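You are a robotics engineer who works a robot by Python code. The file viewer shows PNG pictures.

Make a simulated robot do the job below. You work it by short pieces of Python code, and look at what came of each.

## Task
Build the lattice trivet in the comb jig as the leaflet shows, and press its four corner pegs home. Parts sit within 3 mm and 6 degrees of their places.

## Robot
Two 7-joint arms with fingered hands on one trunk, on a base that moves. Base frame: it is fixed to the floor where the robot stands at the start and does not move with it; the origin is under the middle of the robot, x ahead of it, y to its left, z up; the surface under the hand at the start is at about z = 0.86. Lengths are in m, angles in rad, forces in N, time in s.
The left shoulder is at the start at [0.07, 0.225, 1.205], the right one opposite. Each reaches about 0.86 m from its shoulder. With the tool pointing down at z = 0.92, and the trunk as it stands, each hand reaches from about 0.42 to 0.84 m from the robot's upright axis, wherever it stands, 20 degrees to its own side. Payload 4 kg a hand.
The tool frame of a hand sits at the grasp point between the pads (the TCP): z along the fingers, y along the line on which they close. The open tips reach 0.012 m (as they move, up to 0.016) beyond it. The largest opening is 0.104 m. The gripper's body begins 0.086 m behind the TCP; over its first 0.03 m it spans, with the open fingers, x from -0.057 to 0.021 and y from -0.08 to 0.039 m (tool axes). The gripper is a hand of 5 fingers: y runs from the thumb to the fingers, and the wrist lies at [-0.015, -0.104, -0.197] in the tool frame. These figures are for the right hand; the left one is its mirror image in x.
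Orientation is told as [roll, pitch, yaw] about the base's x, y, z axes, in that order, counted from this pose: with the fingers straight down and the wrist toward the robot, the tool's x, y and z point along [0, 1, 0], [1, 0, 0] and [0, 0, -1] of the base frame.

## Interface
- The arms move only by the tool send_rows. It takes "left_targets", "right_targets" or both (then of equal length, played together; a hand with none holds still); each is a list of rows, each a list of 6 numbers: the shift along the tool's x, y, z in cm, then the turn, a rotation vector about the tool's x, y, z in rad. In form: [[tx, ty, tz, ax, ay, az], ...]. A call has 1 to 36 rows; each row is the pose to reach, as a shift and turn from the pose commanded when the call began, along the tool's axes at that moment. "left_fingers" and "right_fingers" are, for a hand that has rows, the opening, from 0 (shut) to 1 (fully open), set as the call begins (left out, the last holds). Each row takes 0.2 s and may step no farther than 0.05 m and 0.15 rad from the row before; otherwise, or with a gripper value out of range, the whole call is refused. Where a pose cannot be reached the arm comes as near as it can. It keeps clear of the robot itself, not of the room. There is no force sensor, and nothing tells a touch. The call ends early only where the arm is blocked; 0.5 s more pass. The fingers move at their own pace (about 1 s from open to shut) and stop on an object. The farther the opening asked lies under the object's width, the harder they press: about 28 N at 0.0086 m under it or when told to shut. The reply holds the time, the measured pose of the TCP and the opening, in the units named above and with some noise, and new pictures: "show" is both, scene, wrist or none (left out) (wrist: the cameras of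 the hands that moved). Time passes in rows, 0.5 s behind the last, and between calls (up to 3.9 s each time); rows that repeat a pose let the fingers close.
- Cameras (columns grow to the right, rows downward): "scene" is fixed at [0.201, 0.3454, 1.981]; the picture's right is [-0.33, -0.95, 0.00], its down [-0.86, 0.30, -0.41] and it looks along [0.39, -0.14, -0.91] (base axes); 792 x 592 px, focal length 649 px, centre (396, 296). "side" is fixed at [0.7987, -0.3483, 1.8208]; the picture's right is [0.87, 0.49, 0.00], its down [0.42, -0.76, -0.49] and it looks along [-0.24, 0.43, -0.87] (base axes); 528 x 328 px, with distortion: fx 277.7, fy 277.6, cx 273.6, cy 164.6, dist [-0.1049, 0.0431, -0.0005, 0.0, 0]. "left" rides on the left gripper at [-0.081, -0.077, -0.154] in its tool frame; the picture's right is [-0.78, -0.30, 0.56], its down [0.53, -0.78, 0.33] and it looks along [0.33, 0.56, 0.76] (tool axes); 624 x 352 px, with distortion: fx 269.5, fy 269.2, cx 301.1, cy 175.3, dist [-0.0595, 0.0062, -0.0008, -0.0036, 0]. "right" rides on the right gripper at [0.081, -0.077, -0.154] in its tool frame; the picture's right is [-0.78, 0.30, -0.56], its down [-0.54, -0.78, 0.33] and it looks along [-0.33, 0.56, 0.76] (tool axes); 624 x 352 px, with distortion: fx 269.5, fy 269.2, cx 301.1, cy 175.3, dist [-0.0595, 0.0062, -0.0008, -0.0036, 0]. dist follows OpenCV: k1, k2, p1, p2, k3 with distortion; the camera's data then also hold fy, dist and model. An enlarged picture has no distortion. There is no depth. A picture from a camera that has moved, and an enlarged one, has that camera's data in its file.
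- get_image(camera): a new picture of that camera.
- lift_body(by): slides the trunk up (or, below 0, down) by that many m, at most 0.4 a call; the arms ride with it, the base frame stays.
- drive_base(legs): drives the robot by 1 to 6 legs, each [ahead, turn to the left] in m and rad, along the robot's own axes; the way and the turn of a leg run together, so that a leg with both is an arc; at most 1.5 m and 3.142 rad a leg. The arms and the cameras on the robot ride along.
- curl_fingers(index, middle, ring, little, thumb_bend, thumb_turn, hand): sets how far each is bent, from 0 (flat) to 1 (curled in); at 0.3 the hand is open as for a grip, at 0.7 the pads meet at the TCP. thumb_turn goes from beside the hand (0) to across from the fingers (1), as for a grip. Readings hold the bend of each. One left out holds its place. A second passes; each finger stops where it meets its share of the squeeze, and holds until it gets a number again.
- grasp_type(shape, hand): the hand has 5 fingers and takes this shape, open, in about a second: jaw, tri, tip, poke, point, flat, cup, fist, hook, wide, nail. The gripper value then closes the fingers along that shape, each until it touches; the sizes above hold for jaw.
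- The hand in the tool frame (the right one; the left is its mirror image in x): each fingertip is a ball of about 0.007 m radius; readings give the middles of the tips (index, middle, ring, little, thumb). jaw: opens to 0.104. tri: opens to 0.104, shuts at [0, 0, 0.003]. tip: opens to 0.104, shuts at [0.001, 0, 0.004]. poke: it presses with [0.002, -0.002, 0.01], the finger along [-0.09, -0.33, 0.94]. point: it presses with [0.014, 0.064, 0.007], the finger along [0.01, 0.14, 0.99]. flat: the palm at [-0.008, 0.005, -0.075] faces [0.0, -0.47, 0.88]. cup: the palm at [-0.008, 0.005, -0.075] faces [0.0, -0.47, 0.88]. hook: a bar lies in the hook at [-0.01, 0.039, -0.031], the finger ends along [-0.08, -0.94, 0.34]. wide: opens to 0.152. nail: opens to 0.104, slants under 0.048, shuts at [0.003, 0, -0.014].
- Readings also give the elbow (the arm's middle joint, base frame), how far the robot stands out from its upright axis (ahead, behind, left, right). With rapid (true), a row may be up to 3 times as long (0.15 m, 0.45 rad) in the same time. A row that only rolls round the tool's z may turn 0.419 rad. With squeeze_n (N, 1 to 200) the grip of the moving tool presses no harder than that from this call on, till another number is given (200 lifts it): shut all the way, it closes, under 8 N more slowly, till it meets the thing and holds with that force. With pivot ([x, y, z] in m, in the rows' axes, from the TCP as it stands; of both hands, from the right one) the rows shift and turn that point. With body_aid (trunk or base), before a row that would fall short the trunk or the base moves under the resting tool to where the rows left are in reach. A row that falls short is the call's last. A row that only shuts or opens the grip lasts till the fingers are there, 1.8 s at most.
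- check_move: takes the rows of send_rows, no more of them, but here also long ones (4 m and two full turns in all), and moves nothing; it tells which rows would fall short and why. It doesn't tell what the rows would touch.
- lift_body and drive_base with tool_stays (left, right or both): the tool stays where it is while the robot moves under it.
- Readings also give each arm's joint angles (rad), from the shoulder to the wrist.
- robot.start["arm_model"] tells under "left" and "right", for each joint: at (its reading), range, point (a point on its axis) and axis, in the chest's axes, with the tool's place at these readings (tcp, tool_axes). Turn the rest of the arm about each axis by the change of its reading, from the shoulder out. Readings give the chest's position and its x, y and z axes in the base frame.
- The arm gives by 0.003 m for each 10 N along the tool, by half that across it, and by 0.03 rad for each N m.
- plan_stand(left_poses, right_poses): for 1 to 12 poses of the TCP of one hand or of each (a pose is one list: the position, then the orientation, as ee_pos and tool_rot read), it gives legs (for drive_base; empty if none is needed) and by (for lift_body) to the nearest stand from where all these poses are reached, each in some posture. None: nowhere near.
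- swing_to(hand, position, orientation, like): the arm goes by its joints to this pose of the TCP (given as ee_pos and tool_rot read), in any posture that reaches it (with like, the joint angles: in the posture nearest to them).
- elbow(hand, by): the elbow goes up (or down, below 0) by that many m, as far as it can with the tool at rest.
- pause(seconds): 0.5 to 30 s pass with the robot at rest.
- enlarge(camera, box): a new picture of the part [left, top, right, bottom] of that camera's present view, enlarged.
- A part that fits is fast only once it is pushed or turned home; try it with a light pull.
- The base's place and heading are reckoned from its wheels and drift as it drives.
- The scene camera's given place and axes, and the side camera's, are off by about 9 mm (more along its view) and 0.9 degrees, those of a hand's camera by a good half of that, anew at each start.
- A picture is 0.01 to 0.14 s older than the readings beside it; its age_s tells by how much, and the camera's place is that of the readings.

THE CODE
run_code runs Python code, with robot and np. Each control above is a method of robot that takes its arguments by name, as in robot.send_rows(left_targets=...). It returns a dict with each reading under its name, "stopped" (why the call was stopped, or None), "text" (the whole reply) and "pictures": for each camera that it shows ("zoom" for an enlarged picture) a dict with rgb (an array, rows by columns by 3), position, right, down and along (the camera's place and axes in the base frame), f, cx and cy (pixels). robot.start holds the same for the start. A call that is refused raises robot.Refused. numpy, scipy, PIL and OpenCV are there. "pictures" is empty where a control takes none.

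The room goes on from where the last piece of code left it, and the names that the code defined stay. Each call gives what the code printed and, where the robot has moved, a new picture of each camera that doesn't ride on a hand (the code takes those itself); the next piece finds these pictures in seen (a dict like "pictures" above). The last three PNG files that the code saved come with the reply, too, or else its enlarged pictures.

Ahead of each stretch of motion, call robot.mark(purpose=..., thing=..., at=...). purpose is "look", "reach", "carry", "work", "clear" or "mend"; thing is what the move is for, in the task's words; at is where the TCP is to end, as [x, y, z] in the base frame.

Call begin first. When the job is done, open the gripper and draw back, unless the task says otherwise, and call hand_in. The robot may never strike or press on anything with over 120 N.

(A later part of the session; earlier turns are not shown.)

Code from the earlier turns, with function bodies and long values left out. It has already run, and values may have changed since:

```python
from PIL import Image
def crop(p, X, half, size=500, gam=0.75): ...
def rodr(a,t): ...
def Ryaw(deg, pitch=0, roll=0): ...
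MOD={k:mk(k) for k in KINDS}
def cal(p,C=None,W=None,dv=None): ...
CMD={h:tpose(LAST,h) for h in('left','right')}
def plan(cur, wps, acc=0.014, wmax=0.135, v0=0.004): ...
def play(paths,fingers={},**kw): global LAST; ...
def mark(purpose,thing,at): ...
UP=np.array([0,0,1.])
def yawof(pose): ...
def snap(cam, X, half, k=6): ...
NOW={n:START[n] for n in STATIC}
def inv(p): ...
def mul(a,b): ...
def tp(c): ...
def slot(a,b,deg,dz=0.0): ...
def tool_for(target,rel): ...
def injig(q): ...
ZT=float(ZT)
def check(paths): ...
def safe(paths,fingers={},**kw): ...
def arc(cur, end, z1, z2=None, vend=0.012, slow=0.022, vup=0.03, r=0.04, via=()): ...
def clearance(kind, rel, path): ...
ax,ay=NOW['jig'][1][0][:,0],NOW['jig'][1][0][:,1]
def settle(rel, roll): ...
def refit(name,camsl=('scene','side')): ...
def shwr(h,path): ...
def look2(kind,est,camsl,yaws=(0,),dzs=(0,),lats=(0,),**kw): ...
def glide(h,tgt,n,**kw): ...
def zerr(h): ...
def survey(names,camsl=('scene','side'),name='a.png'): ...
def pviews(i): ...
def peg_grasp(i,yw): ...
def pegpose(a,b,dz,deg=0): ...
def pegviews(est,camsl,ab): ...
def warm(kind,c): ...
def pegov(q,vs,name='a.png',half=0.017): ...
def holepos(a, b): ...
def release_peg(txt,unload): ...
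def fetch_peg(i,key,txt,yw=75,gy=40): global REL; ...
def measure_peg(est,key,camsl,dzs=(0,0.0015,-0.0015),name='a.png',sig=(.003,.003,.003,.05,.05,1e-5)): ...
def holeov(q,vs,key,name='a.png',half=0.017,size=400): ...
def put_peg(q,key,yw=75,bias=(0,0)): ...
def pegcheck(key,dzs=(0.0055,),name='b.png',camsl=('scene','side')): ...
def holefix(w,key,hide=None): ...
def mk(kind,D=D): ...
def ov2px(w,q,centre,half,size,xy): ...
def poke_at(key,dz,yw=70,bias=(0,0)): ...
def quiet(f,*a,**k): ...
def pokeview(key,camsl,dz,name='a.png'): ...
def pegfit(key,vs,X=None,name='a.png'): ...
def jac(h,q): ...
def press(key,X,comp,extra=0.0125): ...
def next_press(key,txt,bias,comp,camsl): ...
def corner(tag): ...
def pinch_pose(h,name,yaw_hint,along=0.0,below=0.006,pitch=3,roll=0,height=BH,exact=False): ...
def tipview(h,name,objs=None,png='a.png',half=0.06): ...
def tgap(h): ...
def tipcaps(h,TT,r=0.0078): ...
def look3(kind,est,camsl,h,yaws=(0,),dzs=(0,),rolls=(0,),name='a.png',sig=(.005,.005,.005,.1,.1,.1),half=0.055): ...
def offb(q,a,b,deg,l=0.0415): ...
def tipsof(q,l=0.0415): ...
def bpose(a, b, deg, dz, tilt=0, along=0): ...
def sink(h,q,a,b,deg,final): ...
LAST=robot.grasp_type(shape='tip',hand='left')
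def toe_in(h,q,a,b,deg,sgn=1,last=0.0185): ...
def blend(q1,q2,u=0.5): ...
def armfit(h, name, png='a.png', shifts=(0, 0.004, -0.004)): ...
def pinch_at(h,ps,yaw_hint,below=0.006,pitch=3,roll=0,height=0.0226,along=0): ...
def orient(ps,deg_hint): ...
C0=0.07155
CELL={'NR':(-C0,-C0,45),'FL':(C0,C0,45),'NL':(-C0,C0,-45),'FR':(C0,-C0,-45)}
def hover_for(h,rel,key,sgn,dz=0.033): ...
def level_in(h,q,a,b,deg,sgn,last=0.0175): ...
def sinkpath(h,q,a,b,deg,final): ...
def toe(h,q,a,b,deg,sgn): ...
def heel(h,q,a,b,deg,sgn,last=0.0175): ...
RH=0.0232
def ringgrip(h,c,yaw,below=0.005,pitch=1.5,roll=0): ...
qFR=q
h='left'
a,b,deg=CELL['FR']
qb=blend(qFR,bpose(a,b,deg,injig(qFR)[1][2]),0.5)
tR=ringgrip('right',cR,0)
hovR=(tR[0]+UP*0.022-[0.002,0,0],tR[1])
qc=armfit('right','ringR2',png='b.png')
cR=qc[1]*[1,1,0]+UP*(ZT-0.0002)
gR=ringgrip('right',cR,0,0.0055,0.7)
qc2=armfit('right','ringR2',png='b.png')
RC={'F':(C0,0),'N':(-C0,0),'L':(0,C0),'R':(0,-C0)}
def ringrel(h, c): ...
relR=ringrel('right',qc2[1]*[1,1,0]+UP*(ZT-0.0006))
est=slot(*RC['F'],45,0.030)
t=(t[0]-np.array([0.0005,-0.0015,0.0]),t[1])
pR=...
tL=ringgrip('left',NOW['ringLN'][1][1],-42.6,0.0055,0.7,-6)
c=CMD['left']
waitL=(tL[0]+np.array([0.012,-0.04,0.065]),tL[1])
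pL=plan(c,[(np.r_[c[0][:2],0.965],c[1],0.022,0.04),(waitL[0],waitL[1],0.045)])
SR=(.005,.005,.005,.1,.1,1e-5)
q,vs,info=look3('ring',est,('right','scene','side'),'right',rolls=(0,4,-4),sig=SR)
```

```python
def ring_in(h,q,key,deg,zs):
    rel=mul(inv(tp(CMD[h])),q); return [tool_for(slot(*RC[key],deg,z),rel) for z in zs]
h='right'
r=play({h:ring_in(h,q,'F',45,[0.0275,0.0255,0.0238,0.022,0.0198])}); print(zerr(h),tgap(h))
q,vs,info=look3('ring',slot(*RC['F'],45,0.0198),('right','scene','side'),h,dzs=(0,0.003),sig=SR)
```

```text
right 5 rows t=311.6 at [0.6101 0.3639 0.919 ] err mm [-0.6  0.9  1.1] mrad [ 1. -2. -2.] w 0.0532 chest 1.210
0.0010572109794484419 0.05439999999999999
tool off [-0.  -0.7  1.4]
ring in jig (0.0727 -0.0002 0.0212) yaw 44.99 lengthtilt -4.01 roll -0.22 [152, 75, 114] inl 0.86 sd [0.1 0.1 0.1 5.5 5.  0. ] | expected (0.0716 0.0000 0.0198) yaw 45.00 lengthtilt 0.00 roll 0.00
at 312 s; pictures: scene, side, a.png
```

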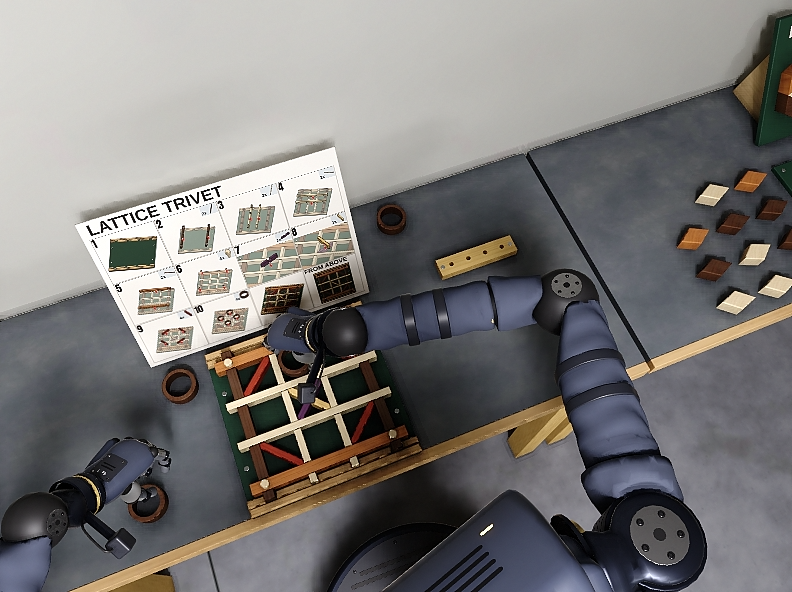

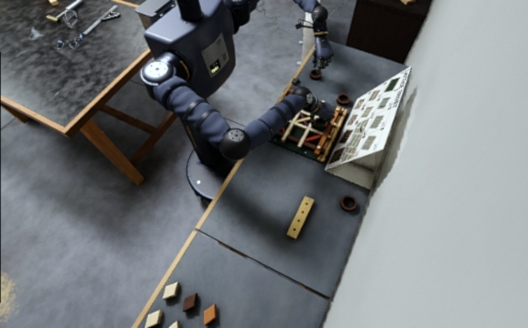

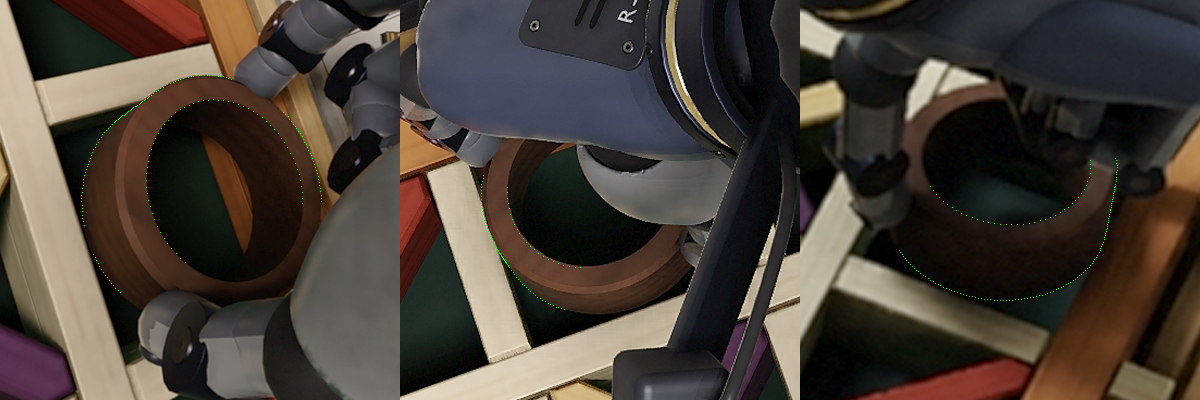

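```python
h='right'; c=CMD[h]
mark('mend','ring',c[0]-UP*0.008)
d=-ax*0.0013-ay*0.0004
r=play({h:[(c[0]+d*0.7+UP*0.0012,c[1]),(c[0]+d+UP*0.0005,c[1]),(c[0]+d-UP*0.001,c[1])]}); print(zerr(h),tgap(h))
q,vs,info=look3('ring',slot(*RC['F'],45,0.0195),('right','scene','side'),h,dzs=(0,0.002),sig=SR)
```

```text
right 3 rows t=312.3 at [0.6094 0.3635 0.9178] err mm [0.  0.9 0.9] mrad [ 1. -2. -4.] w 0.0532 chest 1.206
0.0008572109794483529 0.05439999999999999
tool off [ 0.4 -0.6  1. ]
ring in jig (0.0711 0.0004 0.0197) yaw 45.00 lengthtilt -0.38 roll -0.36 [139, 71, 105] inl 0.82 sd [0.1 0.1 0.1 5.7 5.  0. ] | expected (0.0716 0.0000 0.0195) yaw 45.00 lengthtilt 0.00 roll 0.00
at 312 s; pictures: scene, side, a.png
```

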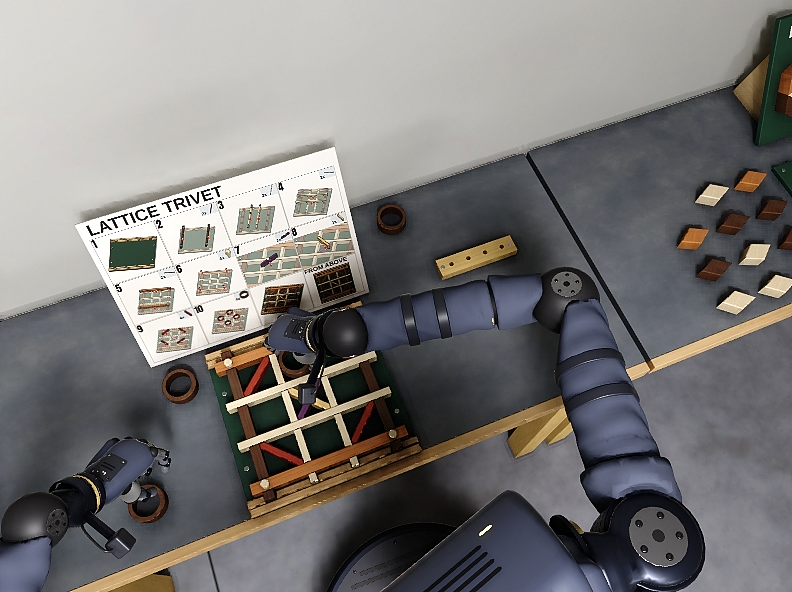

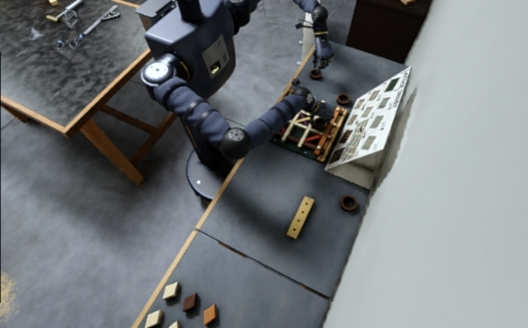

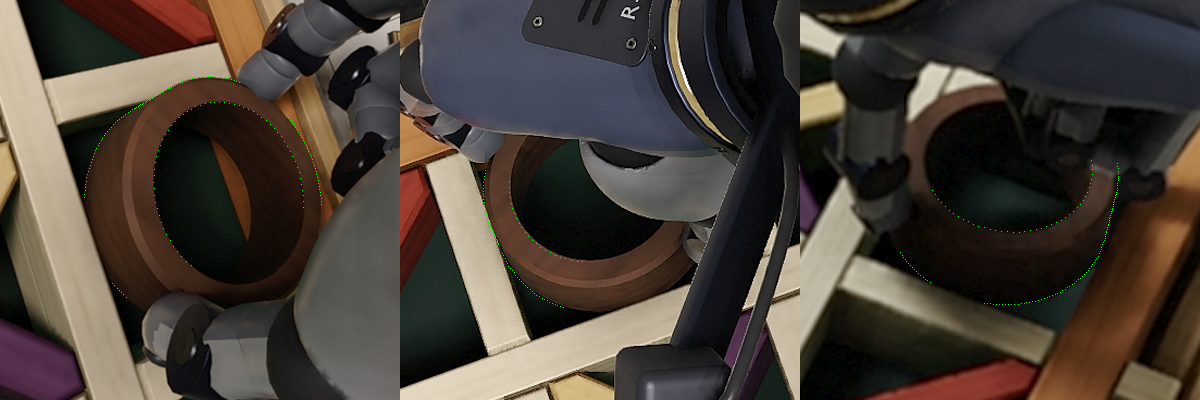

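```python
h='right'; c=CMD[h]
mark('carry','ring',c[0]-UP*0.007)
pR=plan(c,[(c[0]-UP*0.0068,c[1],0.002)])
hovL=(tL[0]+UP*0.022,tL[1]); pL=plan(CMD['left'],[(hovL[0]+[0.002,-0.008,0.018],hovL[1],0.02,0.02),(hovL[0],hovL[1],0.012)])
r=safe({h:pR,'left':pL},{'left':0.68}); print(zerr(h),tgap(h))
q,vs,info=look3('ring',slot(*RC['F'],45,0.013),('right','scene','side'),h,dzs=(0,0.003),sig=SR)
qL=armfit('left','ringLN',png='b.png'); print(np.array(LAST['left_fingertips'])[[0,4]])
```

```text
right 5 rows t=313.7 at [0.6094 0.3629 0.9111] err mm [0.  0.3 1. ] mrad [ 1. -2. -2.] w 0.0532 chest 1.206
left 5 rows t=313.7 at [0.4624 0.6554 0.9071] err mm [ 0.3  0.5 -0.6] mrad [-4.  1.  1.] w 0.0719 chest 1.206
0.0009572109794484529 0.05439999999999999
tool off [ 0.7 -1.5  0.6]
ring in jig (0.0708 -0.0005 0.0128) yaw 45.00 lengthtilt 0.44 roll 0.30 [129, 74, 63] inl 0.89 sd [0.1 0.1 0.2 5.  5.1 0. ] | expected (0.0716 0.0000 0.0130) yaw 45.00 lengthtilt 0.00 roll 0.00
ringLN vs NOW [-0.3  1.1 -2.2] yaw 0.67 0.9 [197] inl 1.00 cam tool off [-0.1  1.1 -0.2]
[[-0.0003  0.0431  0.0034]
 [-0.0005 -0.0435  0.0031]]
at 314 s; pictures: scene, side, a.png, b.png
```

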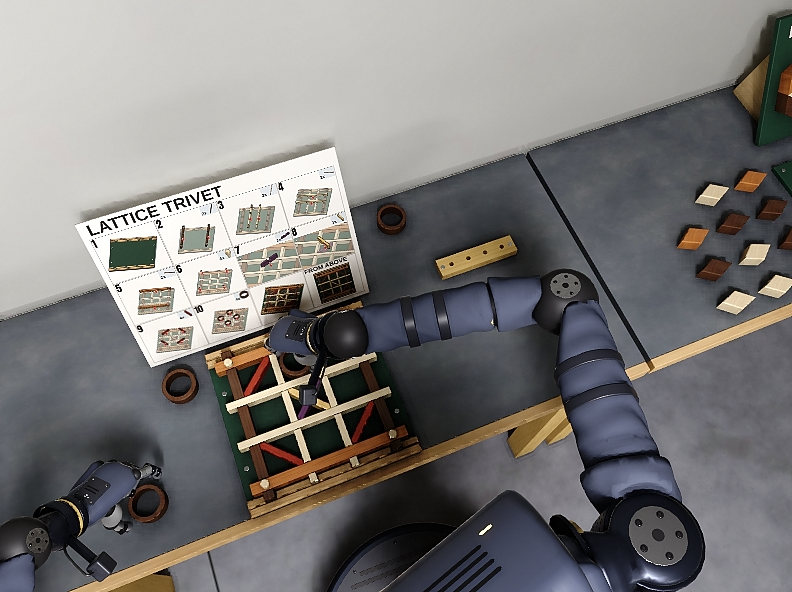

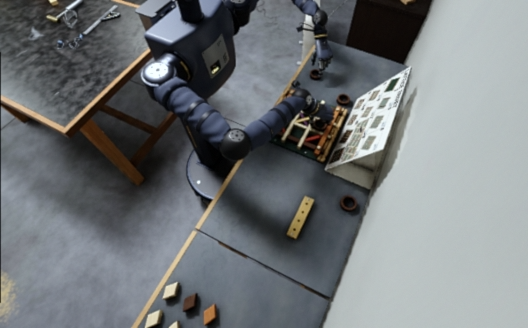

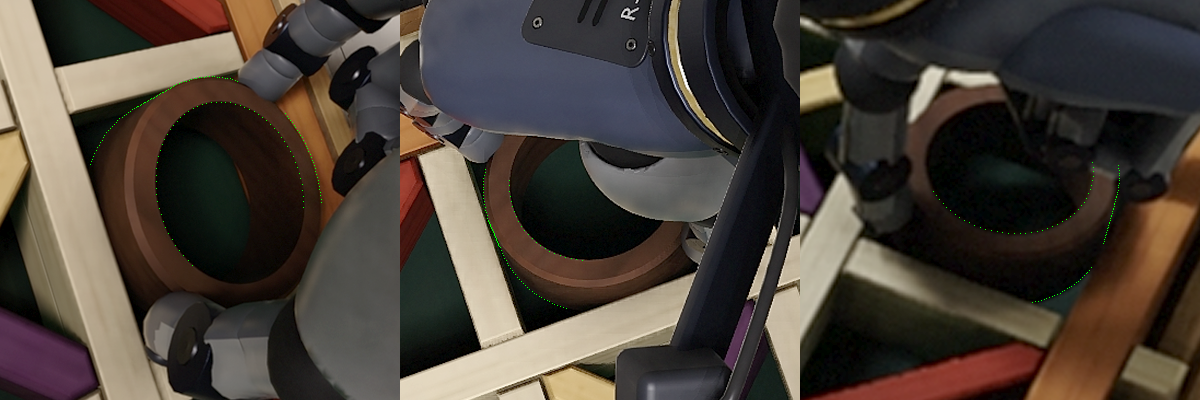

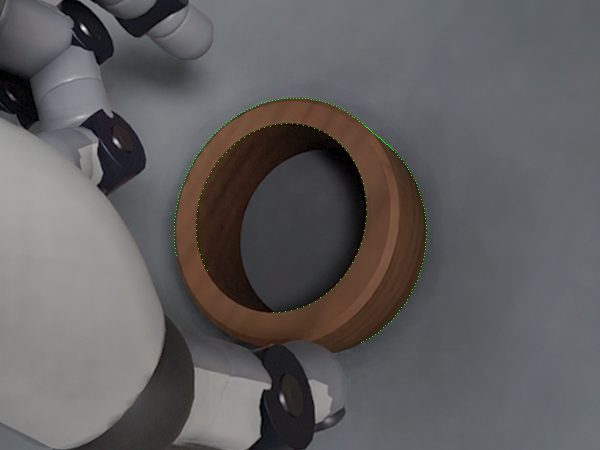

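```python
cL=qL[1]*[1,1,0]+UP*(ZT-0.0018); gL=ringgrip('left',cL,-42.6,0.0055,0.7,-6)
pL=plan(CMD['left'],[(gL[0]+UP*0.014,gL[1],0.008,0.006),(gL[0],gL[1],0.006)])
mark('clear','ring',CMD['right'][0]+UP*0.05)
r=safe({'left':pL,'right':[CMD['right']]},{'right':0.605}); print(tgap('right'),zerr('right'))
q,vs,info=look3('ring',slot(*RC['F'],45,0.001),('right','scene','side'),'right',dzs=(0,0.004,0.008,0.012),sig=SR)
```

```text
left 4 rows t=315.0 at [0.4621 0.6557 0.8855] err mm [ 0.2 -0.3  1.5] mrad [-1.  0.  0.] w 0.0719 chest 1.206
right 4 rows t=315.0 at [0.6094 0.3629 0.9113] err mm [0.  0.3 1.2] mrad [ 1. -2. -2.] w 0.0643 chest 1.206
0.0635 0.0011572109794484309
tool off [ 0.7 -1.5  0.5]
ring in jig (0.0712 0.0002 -0.0003) yaw 45.00 lengthtilt 0.07 roll 1.03 [147, 68, 76] inl 0.89 sd [0.1 0.1 0.2 4.9 5.2 0. ] | expected (0.0716 0.0000 0.0010) yaw 45.00 lengthtilt 0.00 roll 0.00
at 315 s; pictures: scene, side, a.png
```

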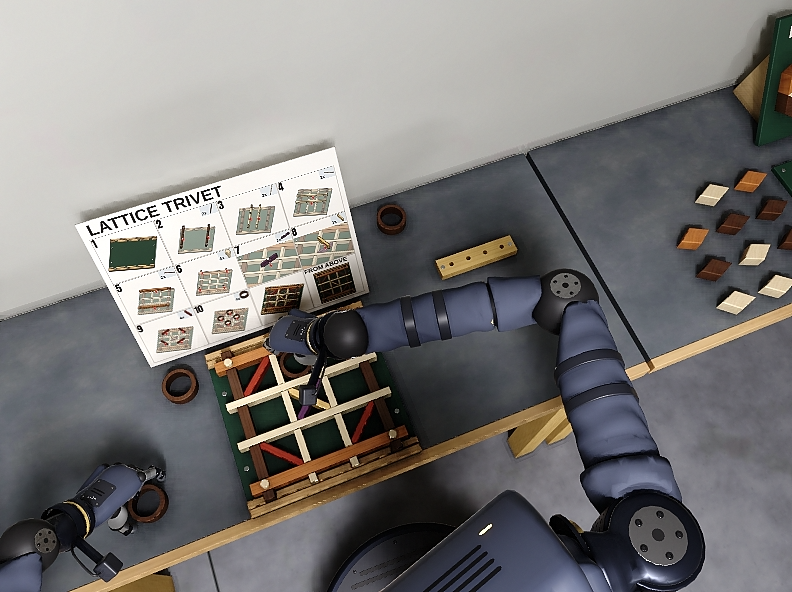

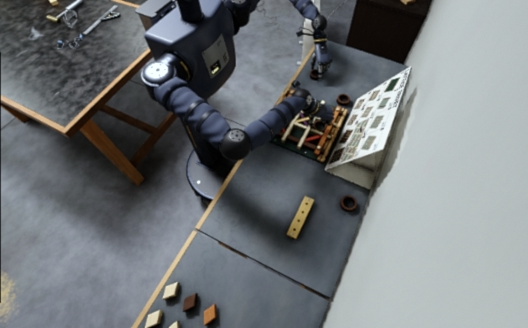

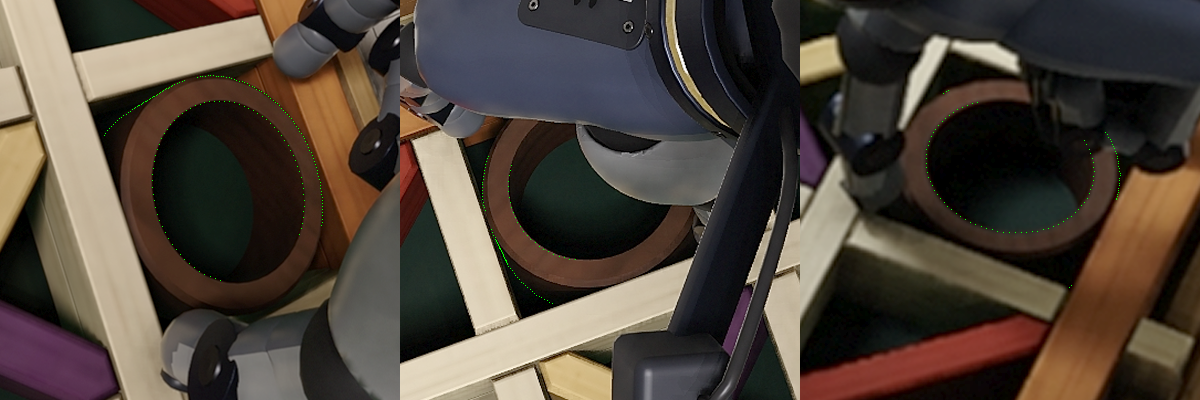

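```python
NOW['ringF']=('ring',slot(*RC['F'],45))
def depth(h,qc):
    tips=np.array(LAST[h+'_fingertips'])[[0,4]]; W=CMD[h][0]+tips@CMD[h][1].T
    print('tips below top',((qc[1][2]+RH-W[:,2])*1000).round(1),'mid off',((W.mean(0)-qc[1])[:2]*1000).round(1))
qL=armfit('left','ringLN',png='b.png'); depth('left',qL)
tR=ringgrip('right',NOW['ringR1'][1][1],12,0.0055,0.7); hovR=(tR[0]+UP*0.024-[0.003,0,0],tR[1])
pR=arc(CMD['right'],hovR,0.96,0.945,vend=0.02,slow=0,vup=0.022,via=[(np.array([0.66,0.13,0.96]),Ryaw(24,0.7,0),0.045,0.07)])
print(len(pR),shwr('right',pR+[tR]),check({'right':pR+[tR]}))
def handclear(h,path):
    s=1 if h=='right' else -1
    pts=np.array([[x*s,y,z] for x,y,z in [(0,0.05,0.01),(0.012,0.058,-0.04),(0.024,0.05,-0.09),(-0.058,0.041,-0.05),(-0.058,0.041,-0.1),(-0.03,0.045,-0.04),(0.024,-0.05,-0.08),(0.024,0.03,-0.13),(-0.058,0.03,-0.13)]+[(0.081+dx,-0.077+dy,-0.154+dz) for dx in(-.025,.025) for dy in(-.025,.025) for dz in(-.025,.025)]])
    best=9; wall=9
    for P,T in path:
        W=((P+pts@T.T)-NOW['jig'][1][1])@NOW['jig'][1][0]; hh=W[:,2]+0.012
        d=np.maximum(((0.160+0.59*hh)-W[:,0])*0.86,np.maximum(-0.175-W[:,1],W[:,1]-0.25)); best=min(best,d.min()); wall=min(wall,(0.361-W[:,0]).min())
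    return round(best,3),round(wall,3)
print(handclear('right',pR+[tR]))
for yw in(0,5,18): t_=ringgrip('right',NOW['ringR1'][1][1],yw,0.0055,0.7); print(yw,handclear('right',[t_]),shwr('right',[t_]))
```

```text
ringLN vs NOW [-0.9  1.7 -2.9] yaw 0.78 0.9 [184] inl 0.98 cam tool off [0.  0.1 1.6]
tips below top [3.7 4.5] mid off [ 1.3 -0.8]
15 (np.float64(0.421), np.float64(0.606)) True
(np.float64(0.019), np.float64(0.009))
0 (np.float64(0.0), np.float64(0.006)) (np.float64(0.602), np.float64(0.602))
5 (np.float64(0.008), np.float64(0.007)) (np.float64(0.603), np.float64(0.603))
18 (np.float64(0.027), np.float64(0.009)) (np.float64(0.61), np.float64(0.61))
at 315 s; pictures: scene, side, b.png
```

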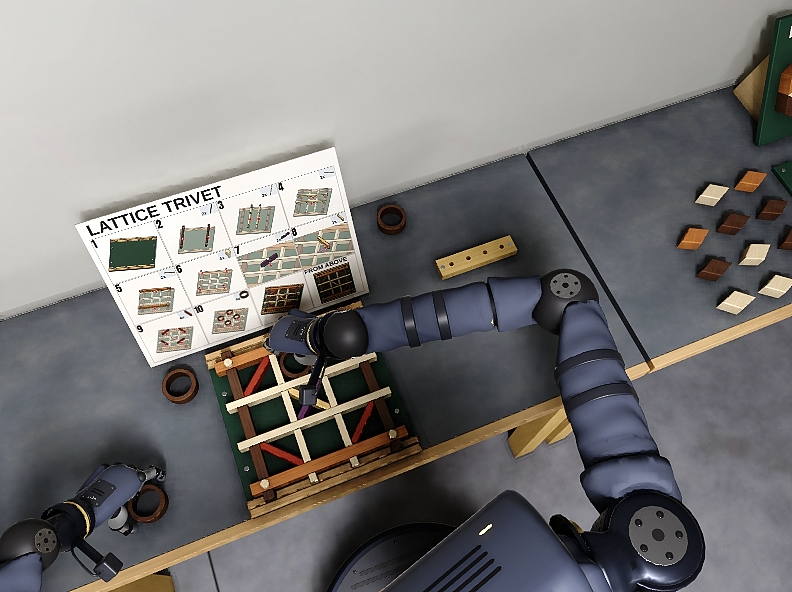

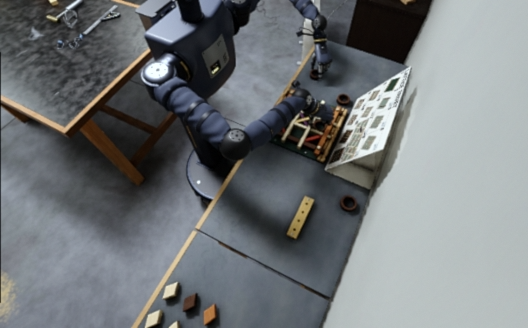

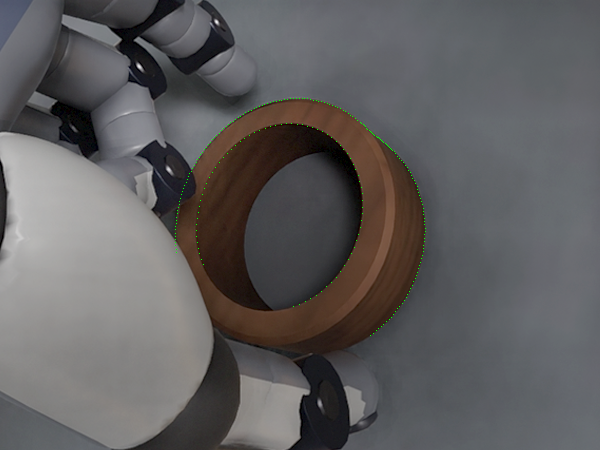

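```python
tR=ringgrip('right',NOW['ringR1'][1][1],17,0.0055,0.7); hovR=(tR[0]+UP*0.024-[0.002,0,0],tR[1])
pR=arc(CMD['right'],hovR,0.96,0.945,vend=0.02,slow=0,vup=0.022,via=[(np.array([0.66,0.12,0.96]),Ryaw(26,0.7,0),0.045,0.07)])
print(handclear('right',pR))
c=CMD['left']; pL=[(c[0]+np.array([-0.0008,0.0006,-0.0011]),c[1])]
mark('reach','ring',tR[0])
r=safe({'right':pR,'left':pL},{'left':0.0,'right':0.67},squeeze_n=8); print(tgap('left'),tgap('right'))
qL2=armfit('left','ringLN',png='a.png'); depth('left',qL2)
qR=armfit('right','ringR1',png='b.png'); depth('right',qR)
```

```text
(np.float64(0.038), np.float64(0.012))
right 15 rows t=318.4 at [0.8451 0.1018 0.9095] err mm [ 1.3 -1.1 -0.3] mrad [ 1.  3. -2.] w 0.0713 chest 1.209
left 15 rows t=318.4 at [0.4635 0.6562 0.8844] err mm [ 2.4 -0.4  1.5] mrad [-1.  0.  0.] w 0.0538 chest 1.209
0.055099999999999996 0.072
ringLN vs NOW [-0.3  1.3 -2.5] yaw 0.67 0.9 [168] inl 1.00 cam tool off [ 0.6 -1.   2.1]
tips below top [5.7 5.7] mid off [0.6 0.8]
ringR1 vs NOW [ 0.8  0.5 -0.5] yaw 1.97 1.97 [221] inl 1.00 cam tool off [ 1.6 -1.5 -0.1]
tips below top [-19.  -19.5] mid off [-1.5 -1.1]
at 318 s; pictures: scene, side, a.png, b.png
```

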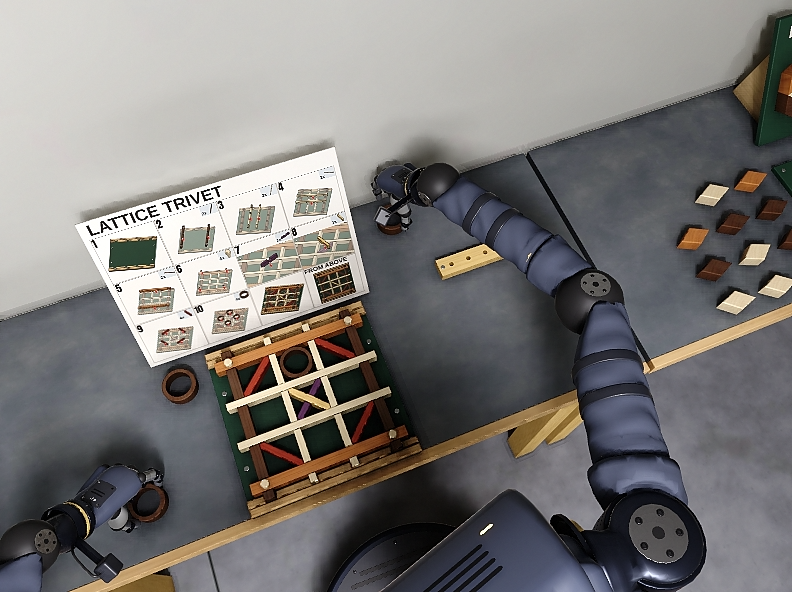

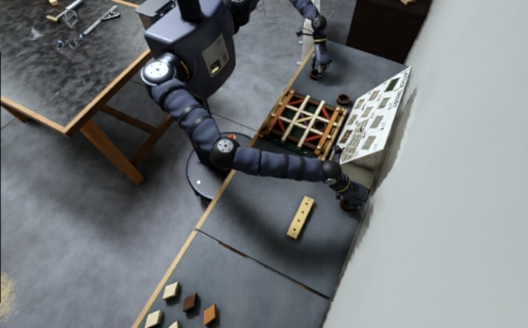

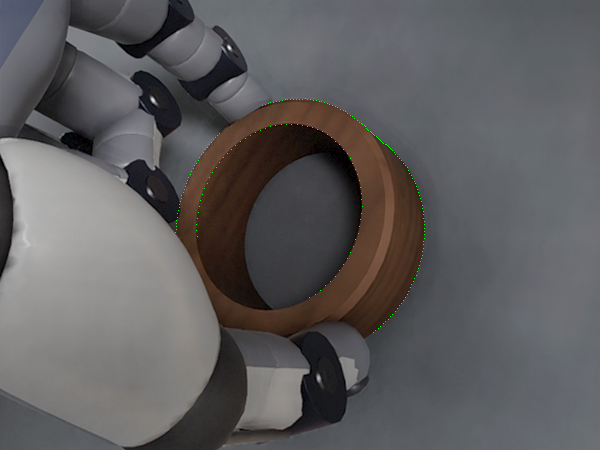

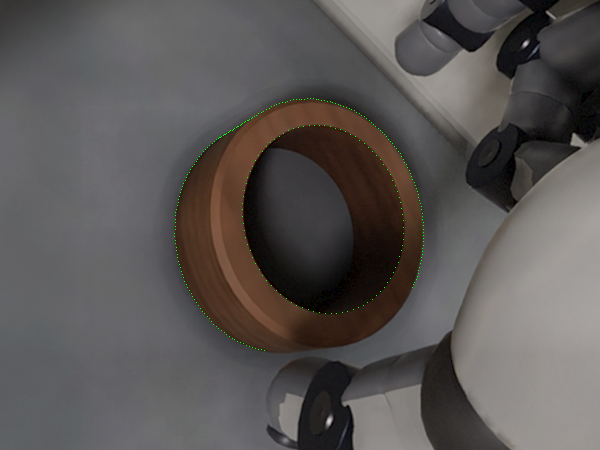

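```python
NOW.pop('ringLN')
relL=ringrel('left',qL2[1])
est=bpose(*RC['N'],-45,0.032,-6,-0.002); t=tool_for(est,relL); t=(t[0]-np.array([0.0,0.0,0.001]),t[1])
pL=arc(CMD['left'],t,0.958,0.958,vend=0.008,slow=0.01,vup=0.02)
gR=ringgrip('right',qR[1]*[1,1,0]+UP*(ZT-0.0005),17,0.0058,0.7)
pR=plan(CMD['right'],[(gR[0]+UP*0.014,gR[1],0.008,0.006),(gR[0],gR[1],0.006)])
print(len(pL),shwr('left',pL),handclear('right',pR))
mark('carry','ring',t[0]-UP*0.02)
r=safe({'right':pR,'left':pL})
q,vs,info=look3('ring',est,('left','scene','side'),'left',rolls=(0,4,-4),sig=SR); print(tgap('left'))
qR=armfit('right','ringR1',png='b.png'); depth('right',qR)
```

```text
14 (np.float64(0.28), np.float64(0.385)) (np.float64(0.025), np.float64(0.009))
right 14 rows t=321.5 at [0.8473 0.1042 0.8859] err mm [0.7 0.8 0.8] mrad [-0.  1. -2.] w 0.0713 chest 1.206
left 14 rows t=321.5 at [0.4674 0.357  0.929 ] err mm [ 0.4 -0.   0.9] mrad [-0.  2. -0.] w 0.0536 chest 1.206
tool off [1.5 0.2 2.1]
ring in jig (-0.0714 -0.0014 0.0329) yaw -45.46 lengthtilt -6.30 roll -0.32 [162, 119, 132] inl 0.95 sd [0.1 0.1 0.1 4.7 4.5 0. ] | expected (-0.0730 -0.0014 0.0320) yaw -45.00 lengthtilt -6.00 roll 0.00
0.055099999999999996
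ringR1 vs NOW [ 1.  -0.4 -1.2] yaw 2.01 1.97 [186] inl 1.00 cam tool off [ 1.4 -0.5 -0.1]
tips below top [5.  4.4] mid off [1.2 0.3]
at 322 s; pictures: scene, side, a.png, b.png
```

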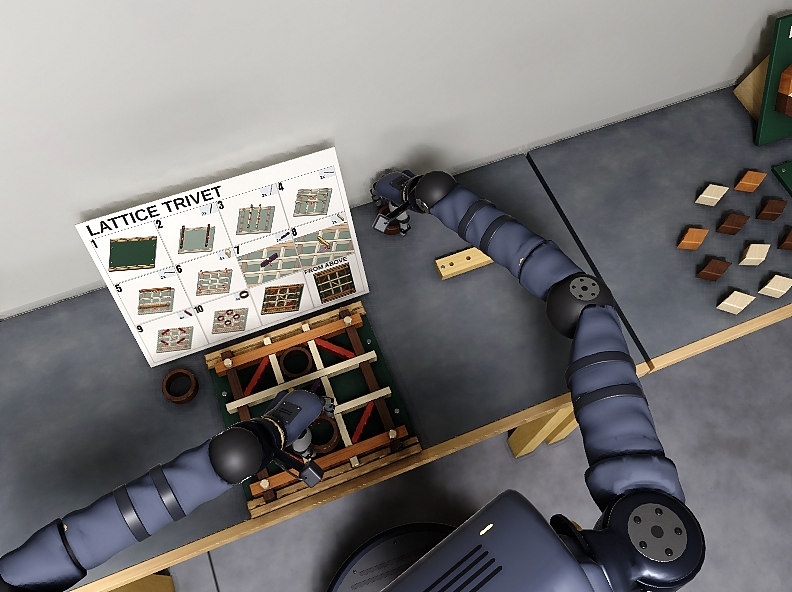

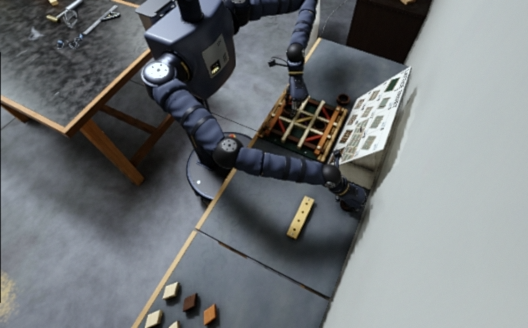

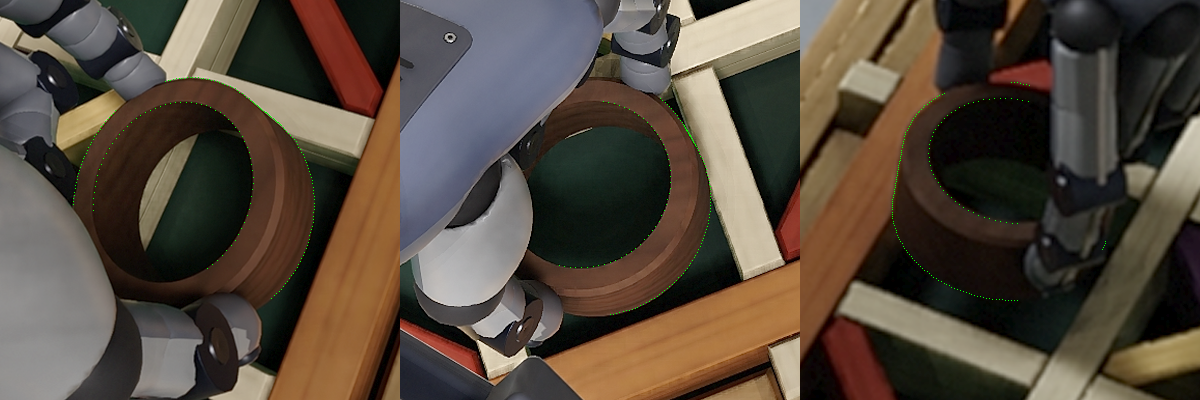

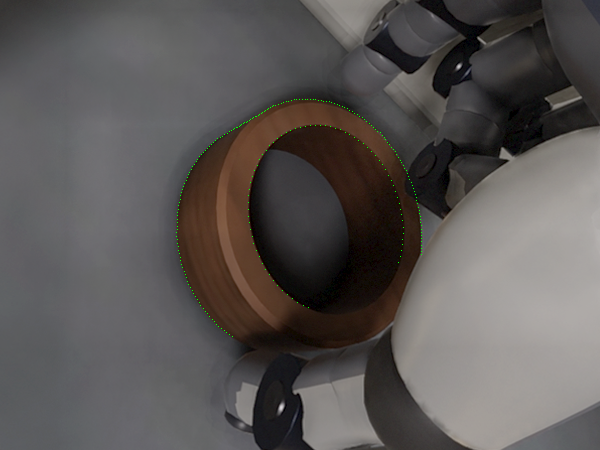

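```python
def rtoe(h,q,key,deg,sgn):
    rel=mul(inv(tp(CMD[h])),q); seq=[bpose(*RC[key],deg,dz,tl*sgn,al*sgn) for dz,tl,al in[(0.0285,6,0.0020),(0.0250,6,0.0018),(0.0226,6,0.0012)]]
    play({h:[tool_for(s,rel) for s in seq]}); return seq[-1]
def rheel(h,q,key,deg,sgn):
    rel=mul(inv(tp(CMD[h])),q); seq=[bpose(*RC[key],deg,dz,tl*sgn,al*sgn) for dz,tl,al in[(0.0225,5.8,-0.0006),(0.0214,3.2,-0.0006),(0.0200,0.8,-0.0004),(0.0180,0,-0.0001)]]
    play({h:[tool_for(s,rel) for s in seq]}); return seq[-1]
def unyaw(q,deg):
    # a ring has no heading: give it that of the slot
    d=np.radians(deg-yawof(injig(q))); return (q[0]@rodr(UP,d),q[1])
h='left'
e=rtoe(h,unyaw(q,-45),'N',-45,-1); print(zerr(h))
q,vs,info=look3('ring',e,('left','scene','side'),h,sig=SR)
```

```text
left 3 rows t=322.4 at [0.4668 0.3583 0.9184] err mm [0.8 0.9 0.6] mrad [ 2. -1. -2.] w 0.0536 chest 1.206
0.0006280851277203903
tool off [1.1 0.8 2.7]
ring in jig (-0.0727 -0.0003 0.0232) yaw -45.02 lengthtilt -6.01 roll -0.21 [165, 118, 133] inl 0.90 sd [0.1 0.1 0.1 4.5 4.7 0. ] | expected (-0.0724 -0.0008 0.0226) yaw -45.00 lengthtilt -6.00 roll 0.00
at 322 s; pictures: scene, side, a.png
```

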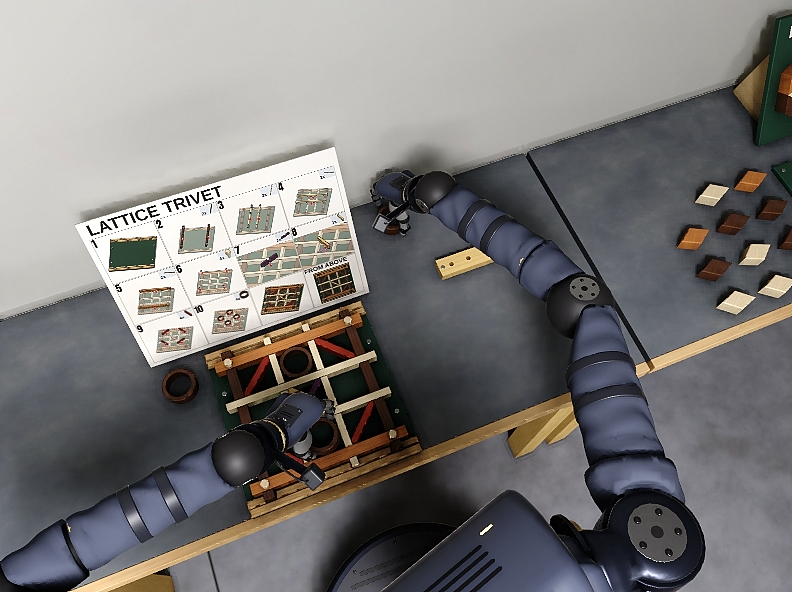

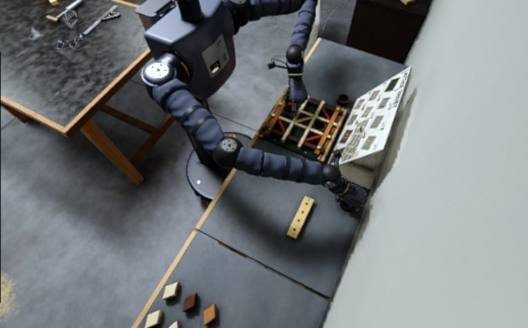

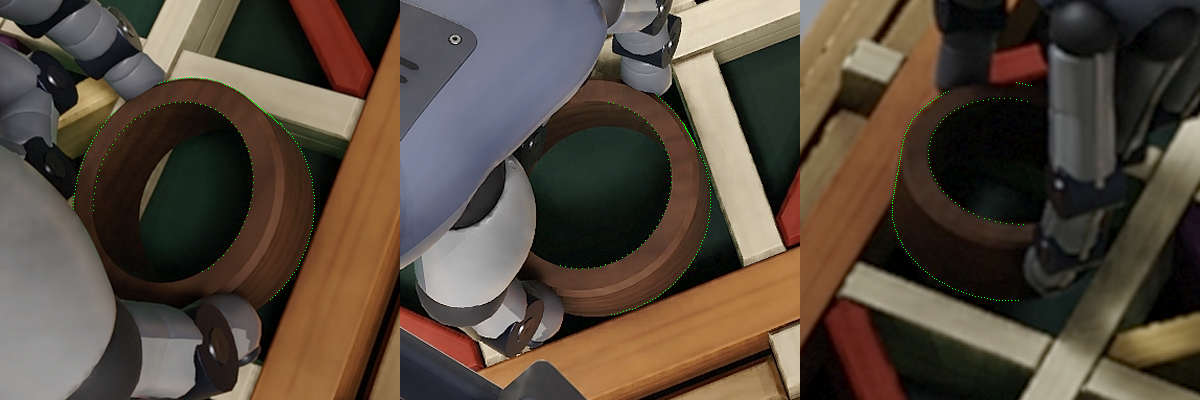

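```python
e=rheel(h,unyaw(q,-45),'N',-45,-1); print(zerr(h))
q,vs,info=look3('ring',e,('left','scene','side'),h,dzs=(0,0.002),sig=SR); print(np.array(LAST['left_fingertips'])[[0,4]])
```

```text
left 4 rows t=323.6 at [0.4657 0.3569 0.9134] err mm [-0.3  0.5  0.8] mrad [-4.  5.  1.] w 0.0535 chest 1.206
0.0007850255320275279
tool off [0.9 0.8 2.1]
ring in jig (-0.0716 0.0002 0.0174) yaw -45.00 lengthtilt -0.29 roll -0.07 [142, 96, 115] inl 0.91 sd [0.1 0.1 0.1 4.8 4.9 0. ] | expected (-0.0715 0.0001 0.0180) yaw -45.00 lengthtilt 0.00 roll 0.00
[[ 0.0001  0.0344  0.0038]
 [ 0.0009 -0.0347  0.0028]]
at 324 s; pictures: scene, side, a.png
```

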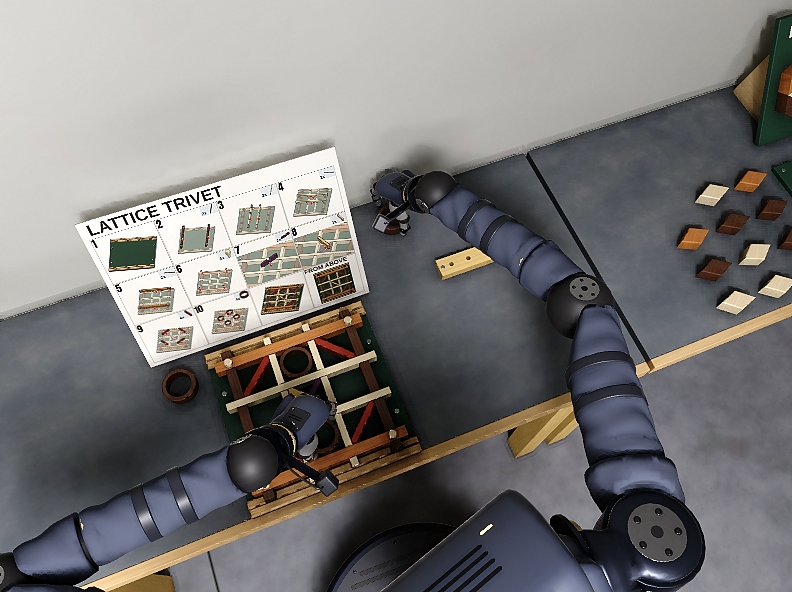

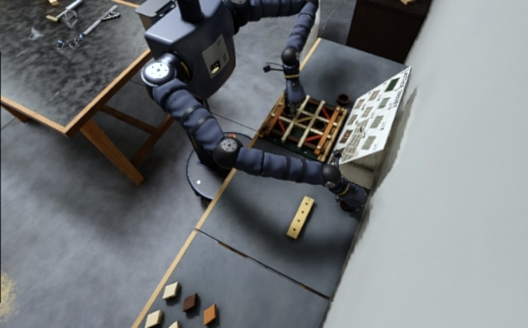

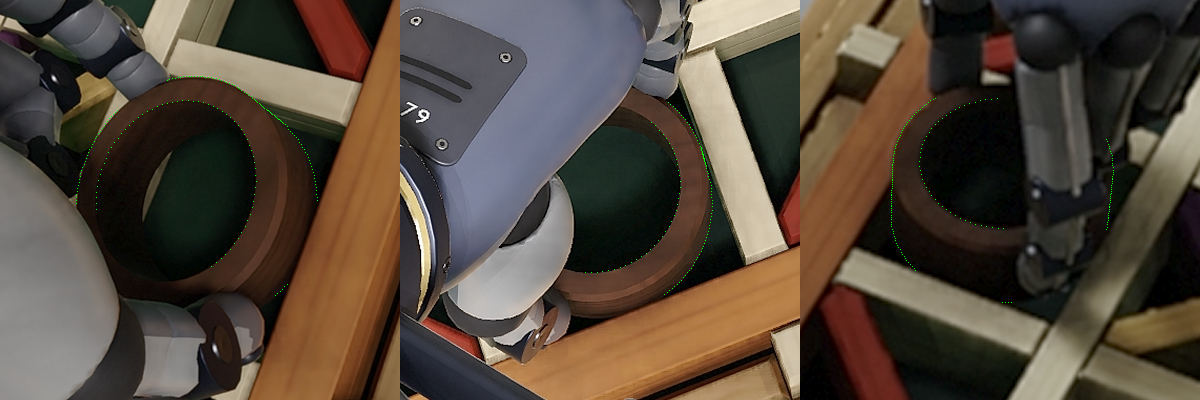

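```python
c=CMD['left']; cr=CMD['right']
r=safe({'left':plan(c,[(c[0]-UP*0.0045,c[1],0.002)]),'right':[(cr[0]+np.array([-0.0008,0,-0.0008]),cr[1])]},{'right':0.0},squeeze_n=8); print(zerr('left'),tgap('right'))
assert zerr('left')<0.002
mark('clear','ring',CMD['left'][0]+UP*0.05)
play({'left':[CMD['left']],'right':[CMD['right']]},{'left':0.605,'right':0.0}); print(tgap('left'),tgap('right'))
q,vs,info=look3('ring',slot(*RC['N'],-45,0.001),('left','scene','side'),'left',dzs=(0,0.004,0.008,0.012),sig=SR)
qR2=armfit('right','ringR1',png='b.png'); depth('right',qR2)
```

```text
left 3 rows t=324.7 at [0.4668 0.3556 0.909 ] err mm [ 0.8 -0.8  0.9] mrad [-4.  4.  2.] w 0.0535 chest 1.206
right 3 rows t=324.7 at [0.8468 0.103  0.8851] err mm [ 1.  -0.4  0.8] mrad [-0. -2.  1.] w 0.0571 chest 1.206
0.0008850255320275169 0.05689999999999999
left 1 rows t=326.0 at [0.4666 0.3555 0.9091] err mm [ 0.6 -0.9  1. ] mrad [-4.  5. -1.] w 0.0636 chest 1.206
right 1 rows t=326.0 at [0.8468 0.103  0.8849] err mm [ 1.  -0.4  0.6] mrad [-0. -2.  1.] w 0.0537 chest 1.206
0.06480000000000001 0.05550000000000001
tool off [ 1.3 -0.   2.6]
ring in jig (-0.0722 -0.0002 0.0003) yaw -45.00 lengthtilt 0.16 roll 0.27 [148, 82, 93] inl 0.87 sd [0.1 0.1 0.1 5.5 4.7 0. ] | expected (-0.0715 -0.0000 0.0010) yaw -45.00 lengthtilt 0.00 roll 0.00
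ringR1 vs NOW [ 0.7  0.3 -1.4] yaw 1.95 1.97 [162] inl 1.00 cam tool off [ 1.1 -0.9  0.3]
tips below top [6.4 5.1] mid off [-1.5 -0.7]
at 326 s; pictures: scene, side, a.png, b.png
```

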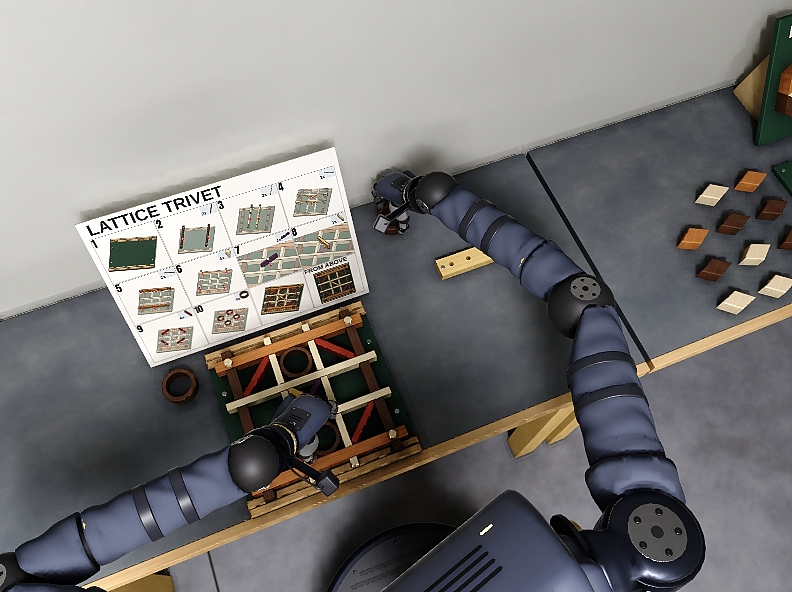

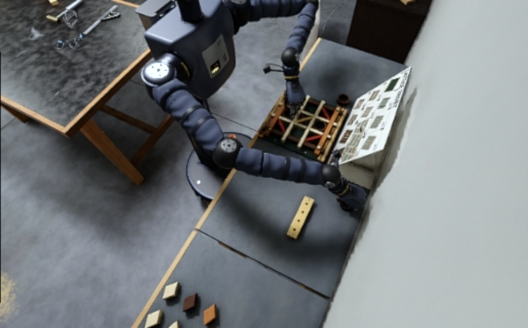

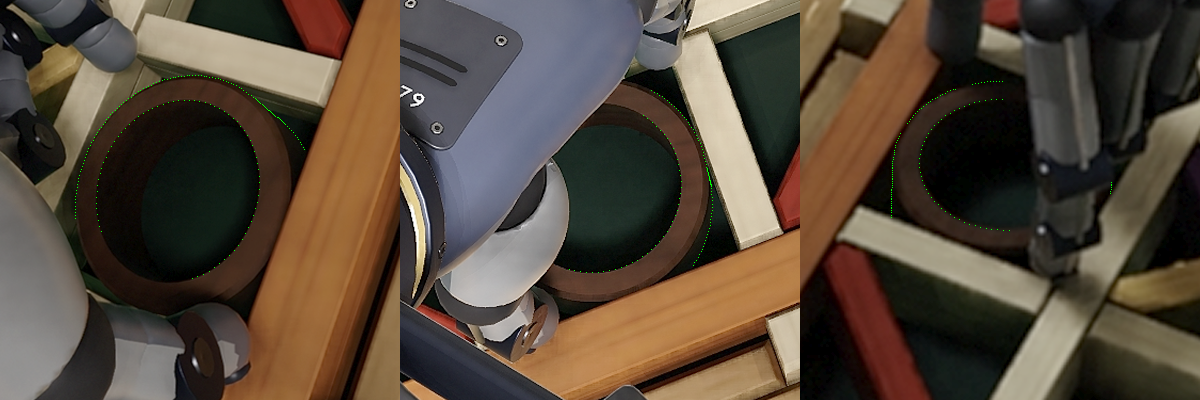

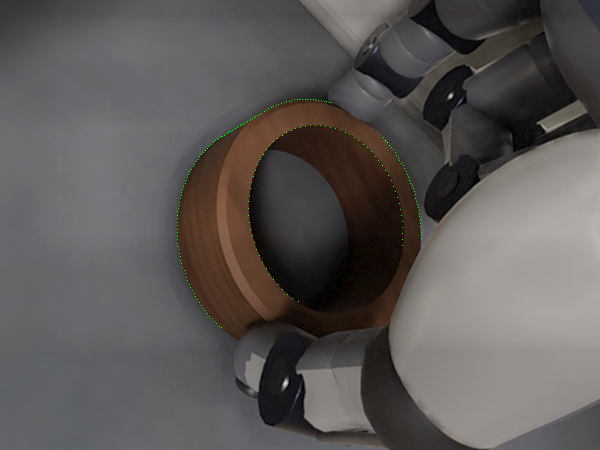

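```python
NOW['ringN']=('ring',slot(*RC['N'],-45))
relR=ringrel('right',qR2[1]*[1,1,0]+UP*(ZT-0.001))
est=bpose(*RC['R'],45,0.032,6,0.002); t=tool_for(est,relR); t=(t[0]-np.array([0.0003,-0.001,0.0]),t[1])
pR=arc(CMD['right'],t,0.955,0.958,vend=0.008,slow=0.01,vup=0.02,via=[(np.array([0.65,0.13,0.96]),Ryaw(28,0.7,2),0.045,0.08)])
print(len(pR),shwr('right',pR),handclear('right',pR),clearance('ring',relR,pR))
for yw in(-43,-60,-70,-80,-90):
  for ro in (0,4):
    tL=ringgrip('left',NOW['ringLF'][1][1],yw,0.0055,0.7,ro); tips=np.array([[0,0.0425,0.0035],[0,-0.0435,0.003]])@tL[1].T+tL[0]
    print(yw,ro,handclear('left',[tL]),shwr('left',[tL]),((tips-NOW['jig'][1][1])@NOW['jig'][1][0]*1000).round(0).tolist())
print([(p['V'].min(0).round(3).tolist(),p['V'].max(0).round(3).tolist()) for p in MOD['jig']['P']][:4])
v=cal(snap('scene',[NOW['ringLF'][1][1]],0.08)); Image.fromarray(crop(v,NOW['ringLF'][1][1],0.08,600)).save('a.png')
```

```text
16 (np.float64(0.375), np.float64(0.607)) (np.float64(0.03), np.float64(0.01)) 0.03977570223392528
-43 0 (np.float64(0.018), np.float64(0.18)) (np.float64(0.466), np.float64(0.466)) [[141.0, 173.0, 6.0], [81.0, 234.0, 5.0]]
-43 4 (np.float64(0.017), np.float64(0.183)) (np.float64(0.454), np.float64(0.454)) [[141.0, 173.0, 6.0], [81.0, 234.0, 6.0]]
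-60 0 (np.float64(0.018), np.float64(0.18)) (np.float64(0.496), np.float64(0.496)) [[131.0, 165.0, 6.0], [91.0, 241.0, 5.0]]
-60 4 (np.float64(0.023), np.float64(0.183)) (np.float64(0.483), np.float64(0.483)) [[131.0, 165.0, 6.0], [91.0, 241.0, 6.0]]
-70 0 (np.float64(0.02), np.float64(0.182)) (np.float64(0.514), np.float64(0.514)) [[124.0, 162.0, 6.0], [98.0, 244.0, 5.0]]
-70 4 (np.float64(0.025), np.float64(0.186)) (np.float64(0.5), np.float64(0.5)) [[124.0, 162.0, 6.0], [98.0, 244.0, 6.0]]
-80 0 (np.float64(0.024), np.float64(0.187)) (np.float64(0.532), np.float64(0.532)) [[117.0, 160.0, 6.0], [105.0, 245.0, 5.0]]
-80 4 (np.float64(0.03), np.float64(0.191)) (np.float64(0.518), np.float64(0.518)) [[117.0, 160.0, 6.0], [105.0, 245.0, 6.0]]
-90 0 (np.float64(0.03), np.float64(0.193)) (np.float64(0.548), np.float64(0.548)) [[109.0, 160.0, 6.0], [113.0, 246.0, 5.0]]
-90 4 (np.float64(0.035), np.float64(0.198)) (np.float64(0.535), np.float64(0.535)) [[109.0, 160.0, 6.0], [113.0, 246.0, 6.0]]
[([-0.149, -0.149, 0.0], [-0.135, 0.149, 0.008]), ([-0.135, -0.149, 0.0], [-0.122, -0.119, 0.008]), ([-0.135, -0.101, 0.0], [-0.122, -0.042, 0.008]), ([-0.135, -0.029, 0.0], [-0.122, 0.029, 0.008])]
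at 326 s; pictures: a.png
```

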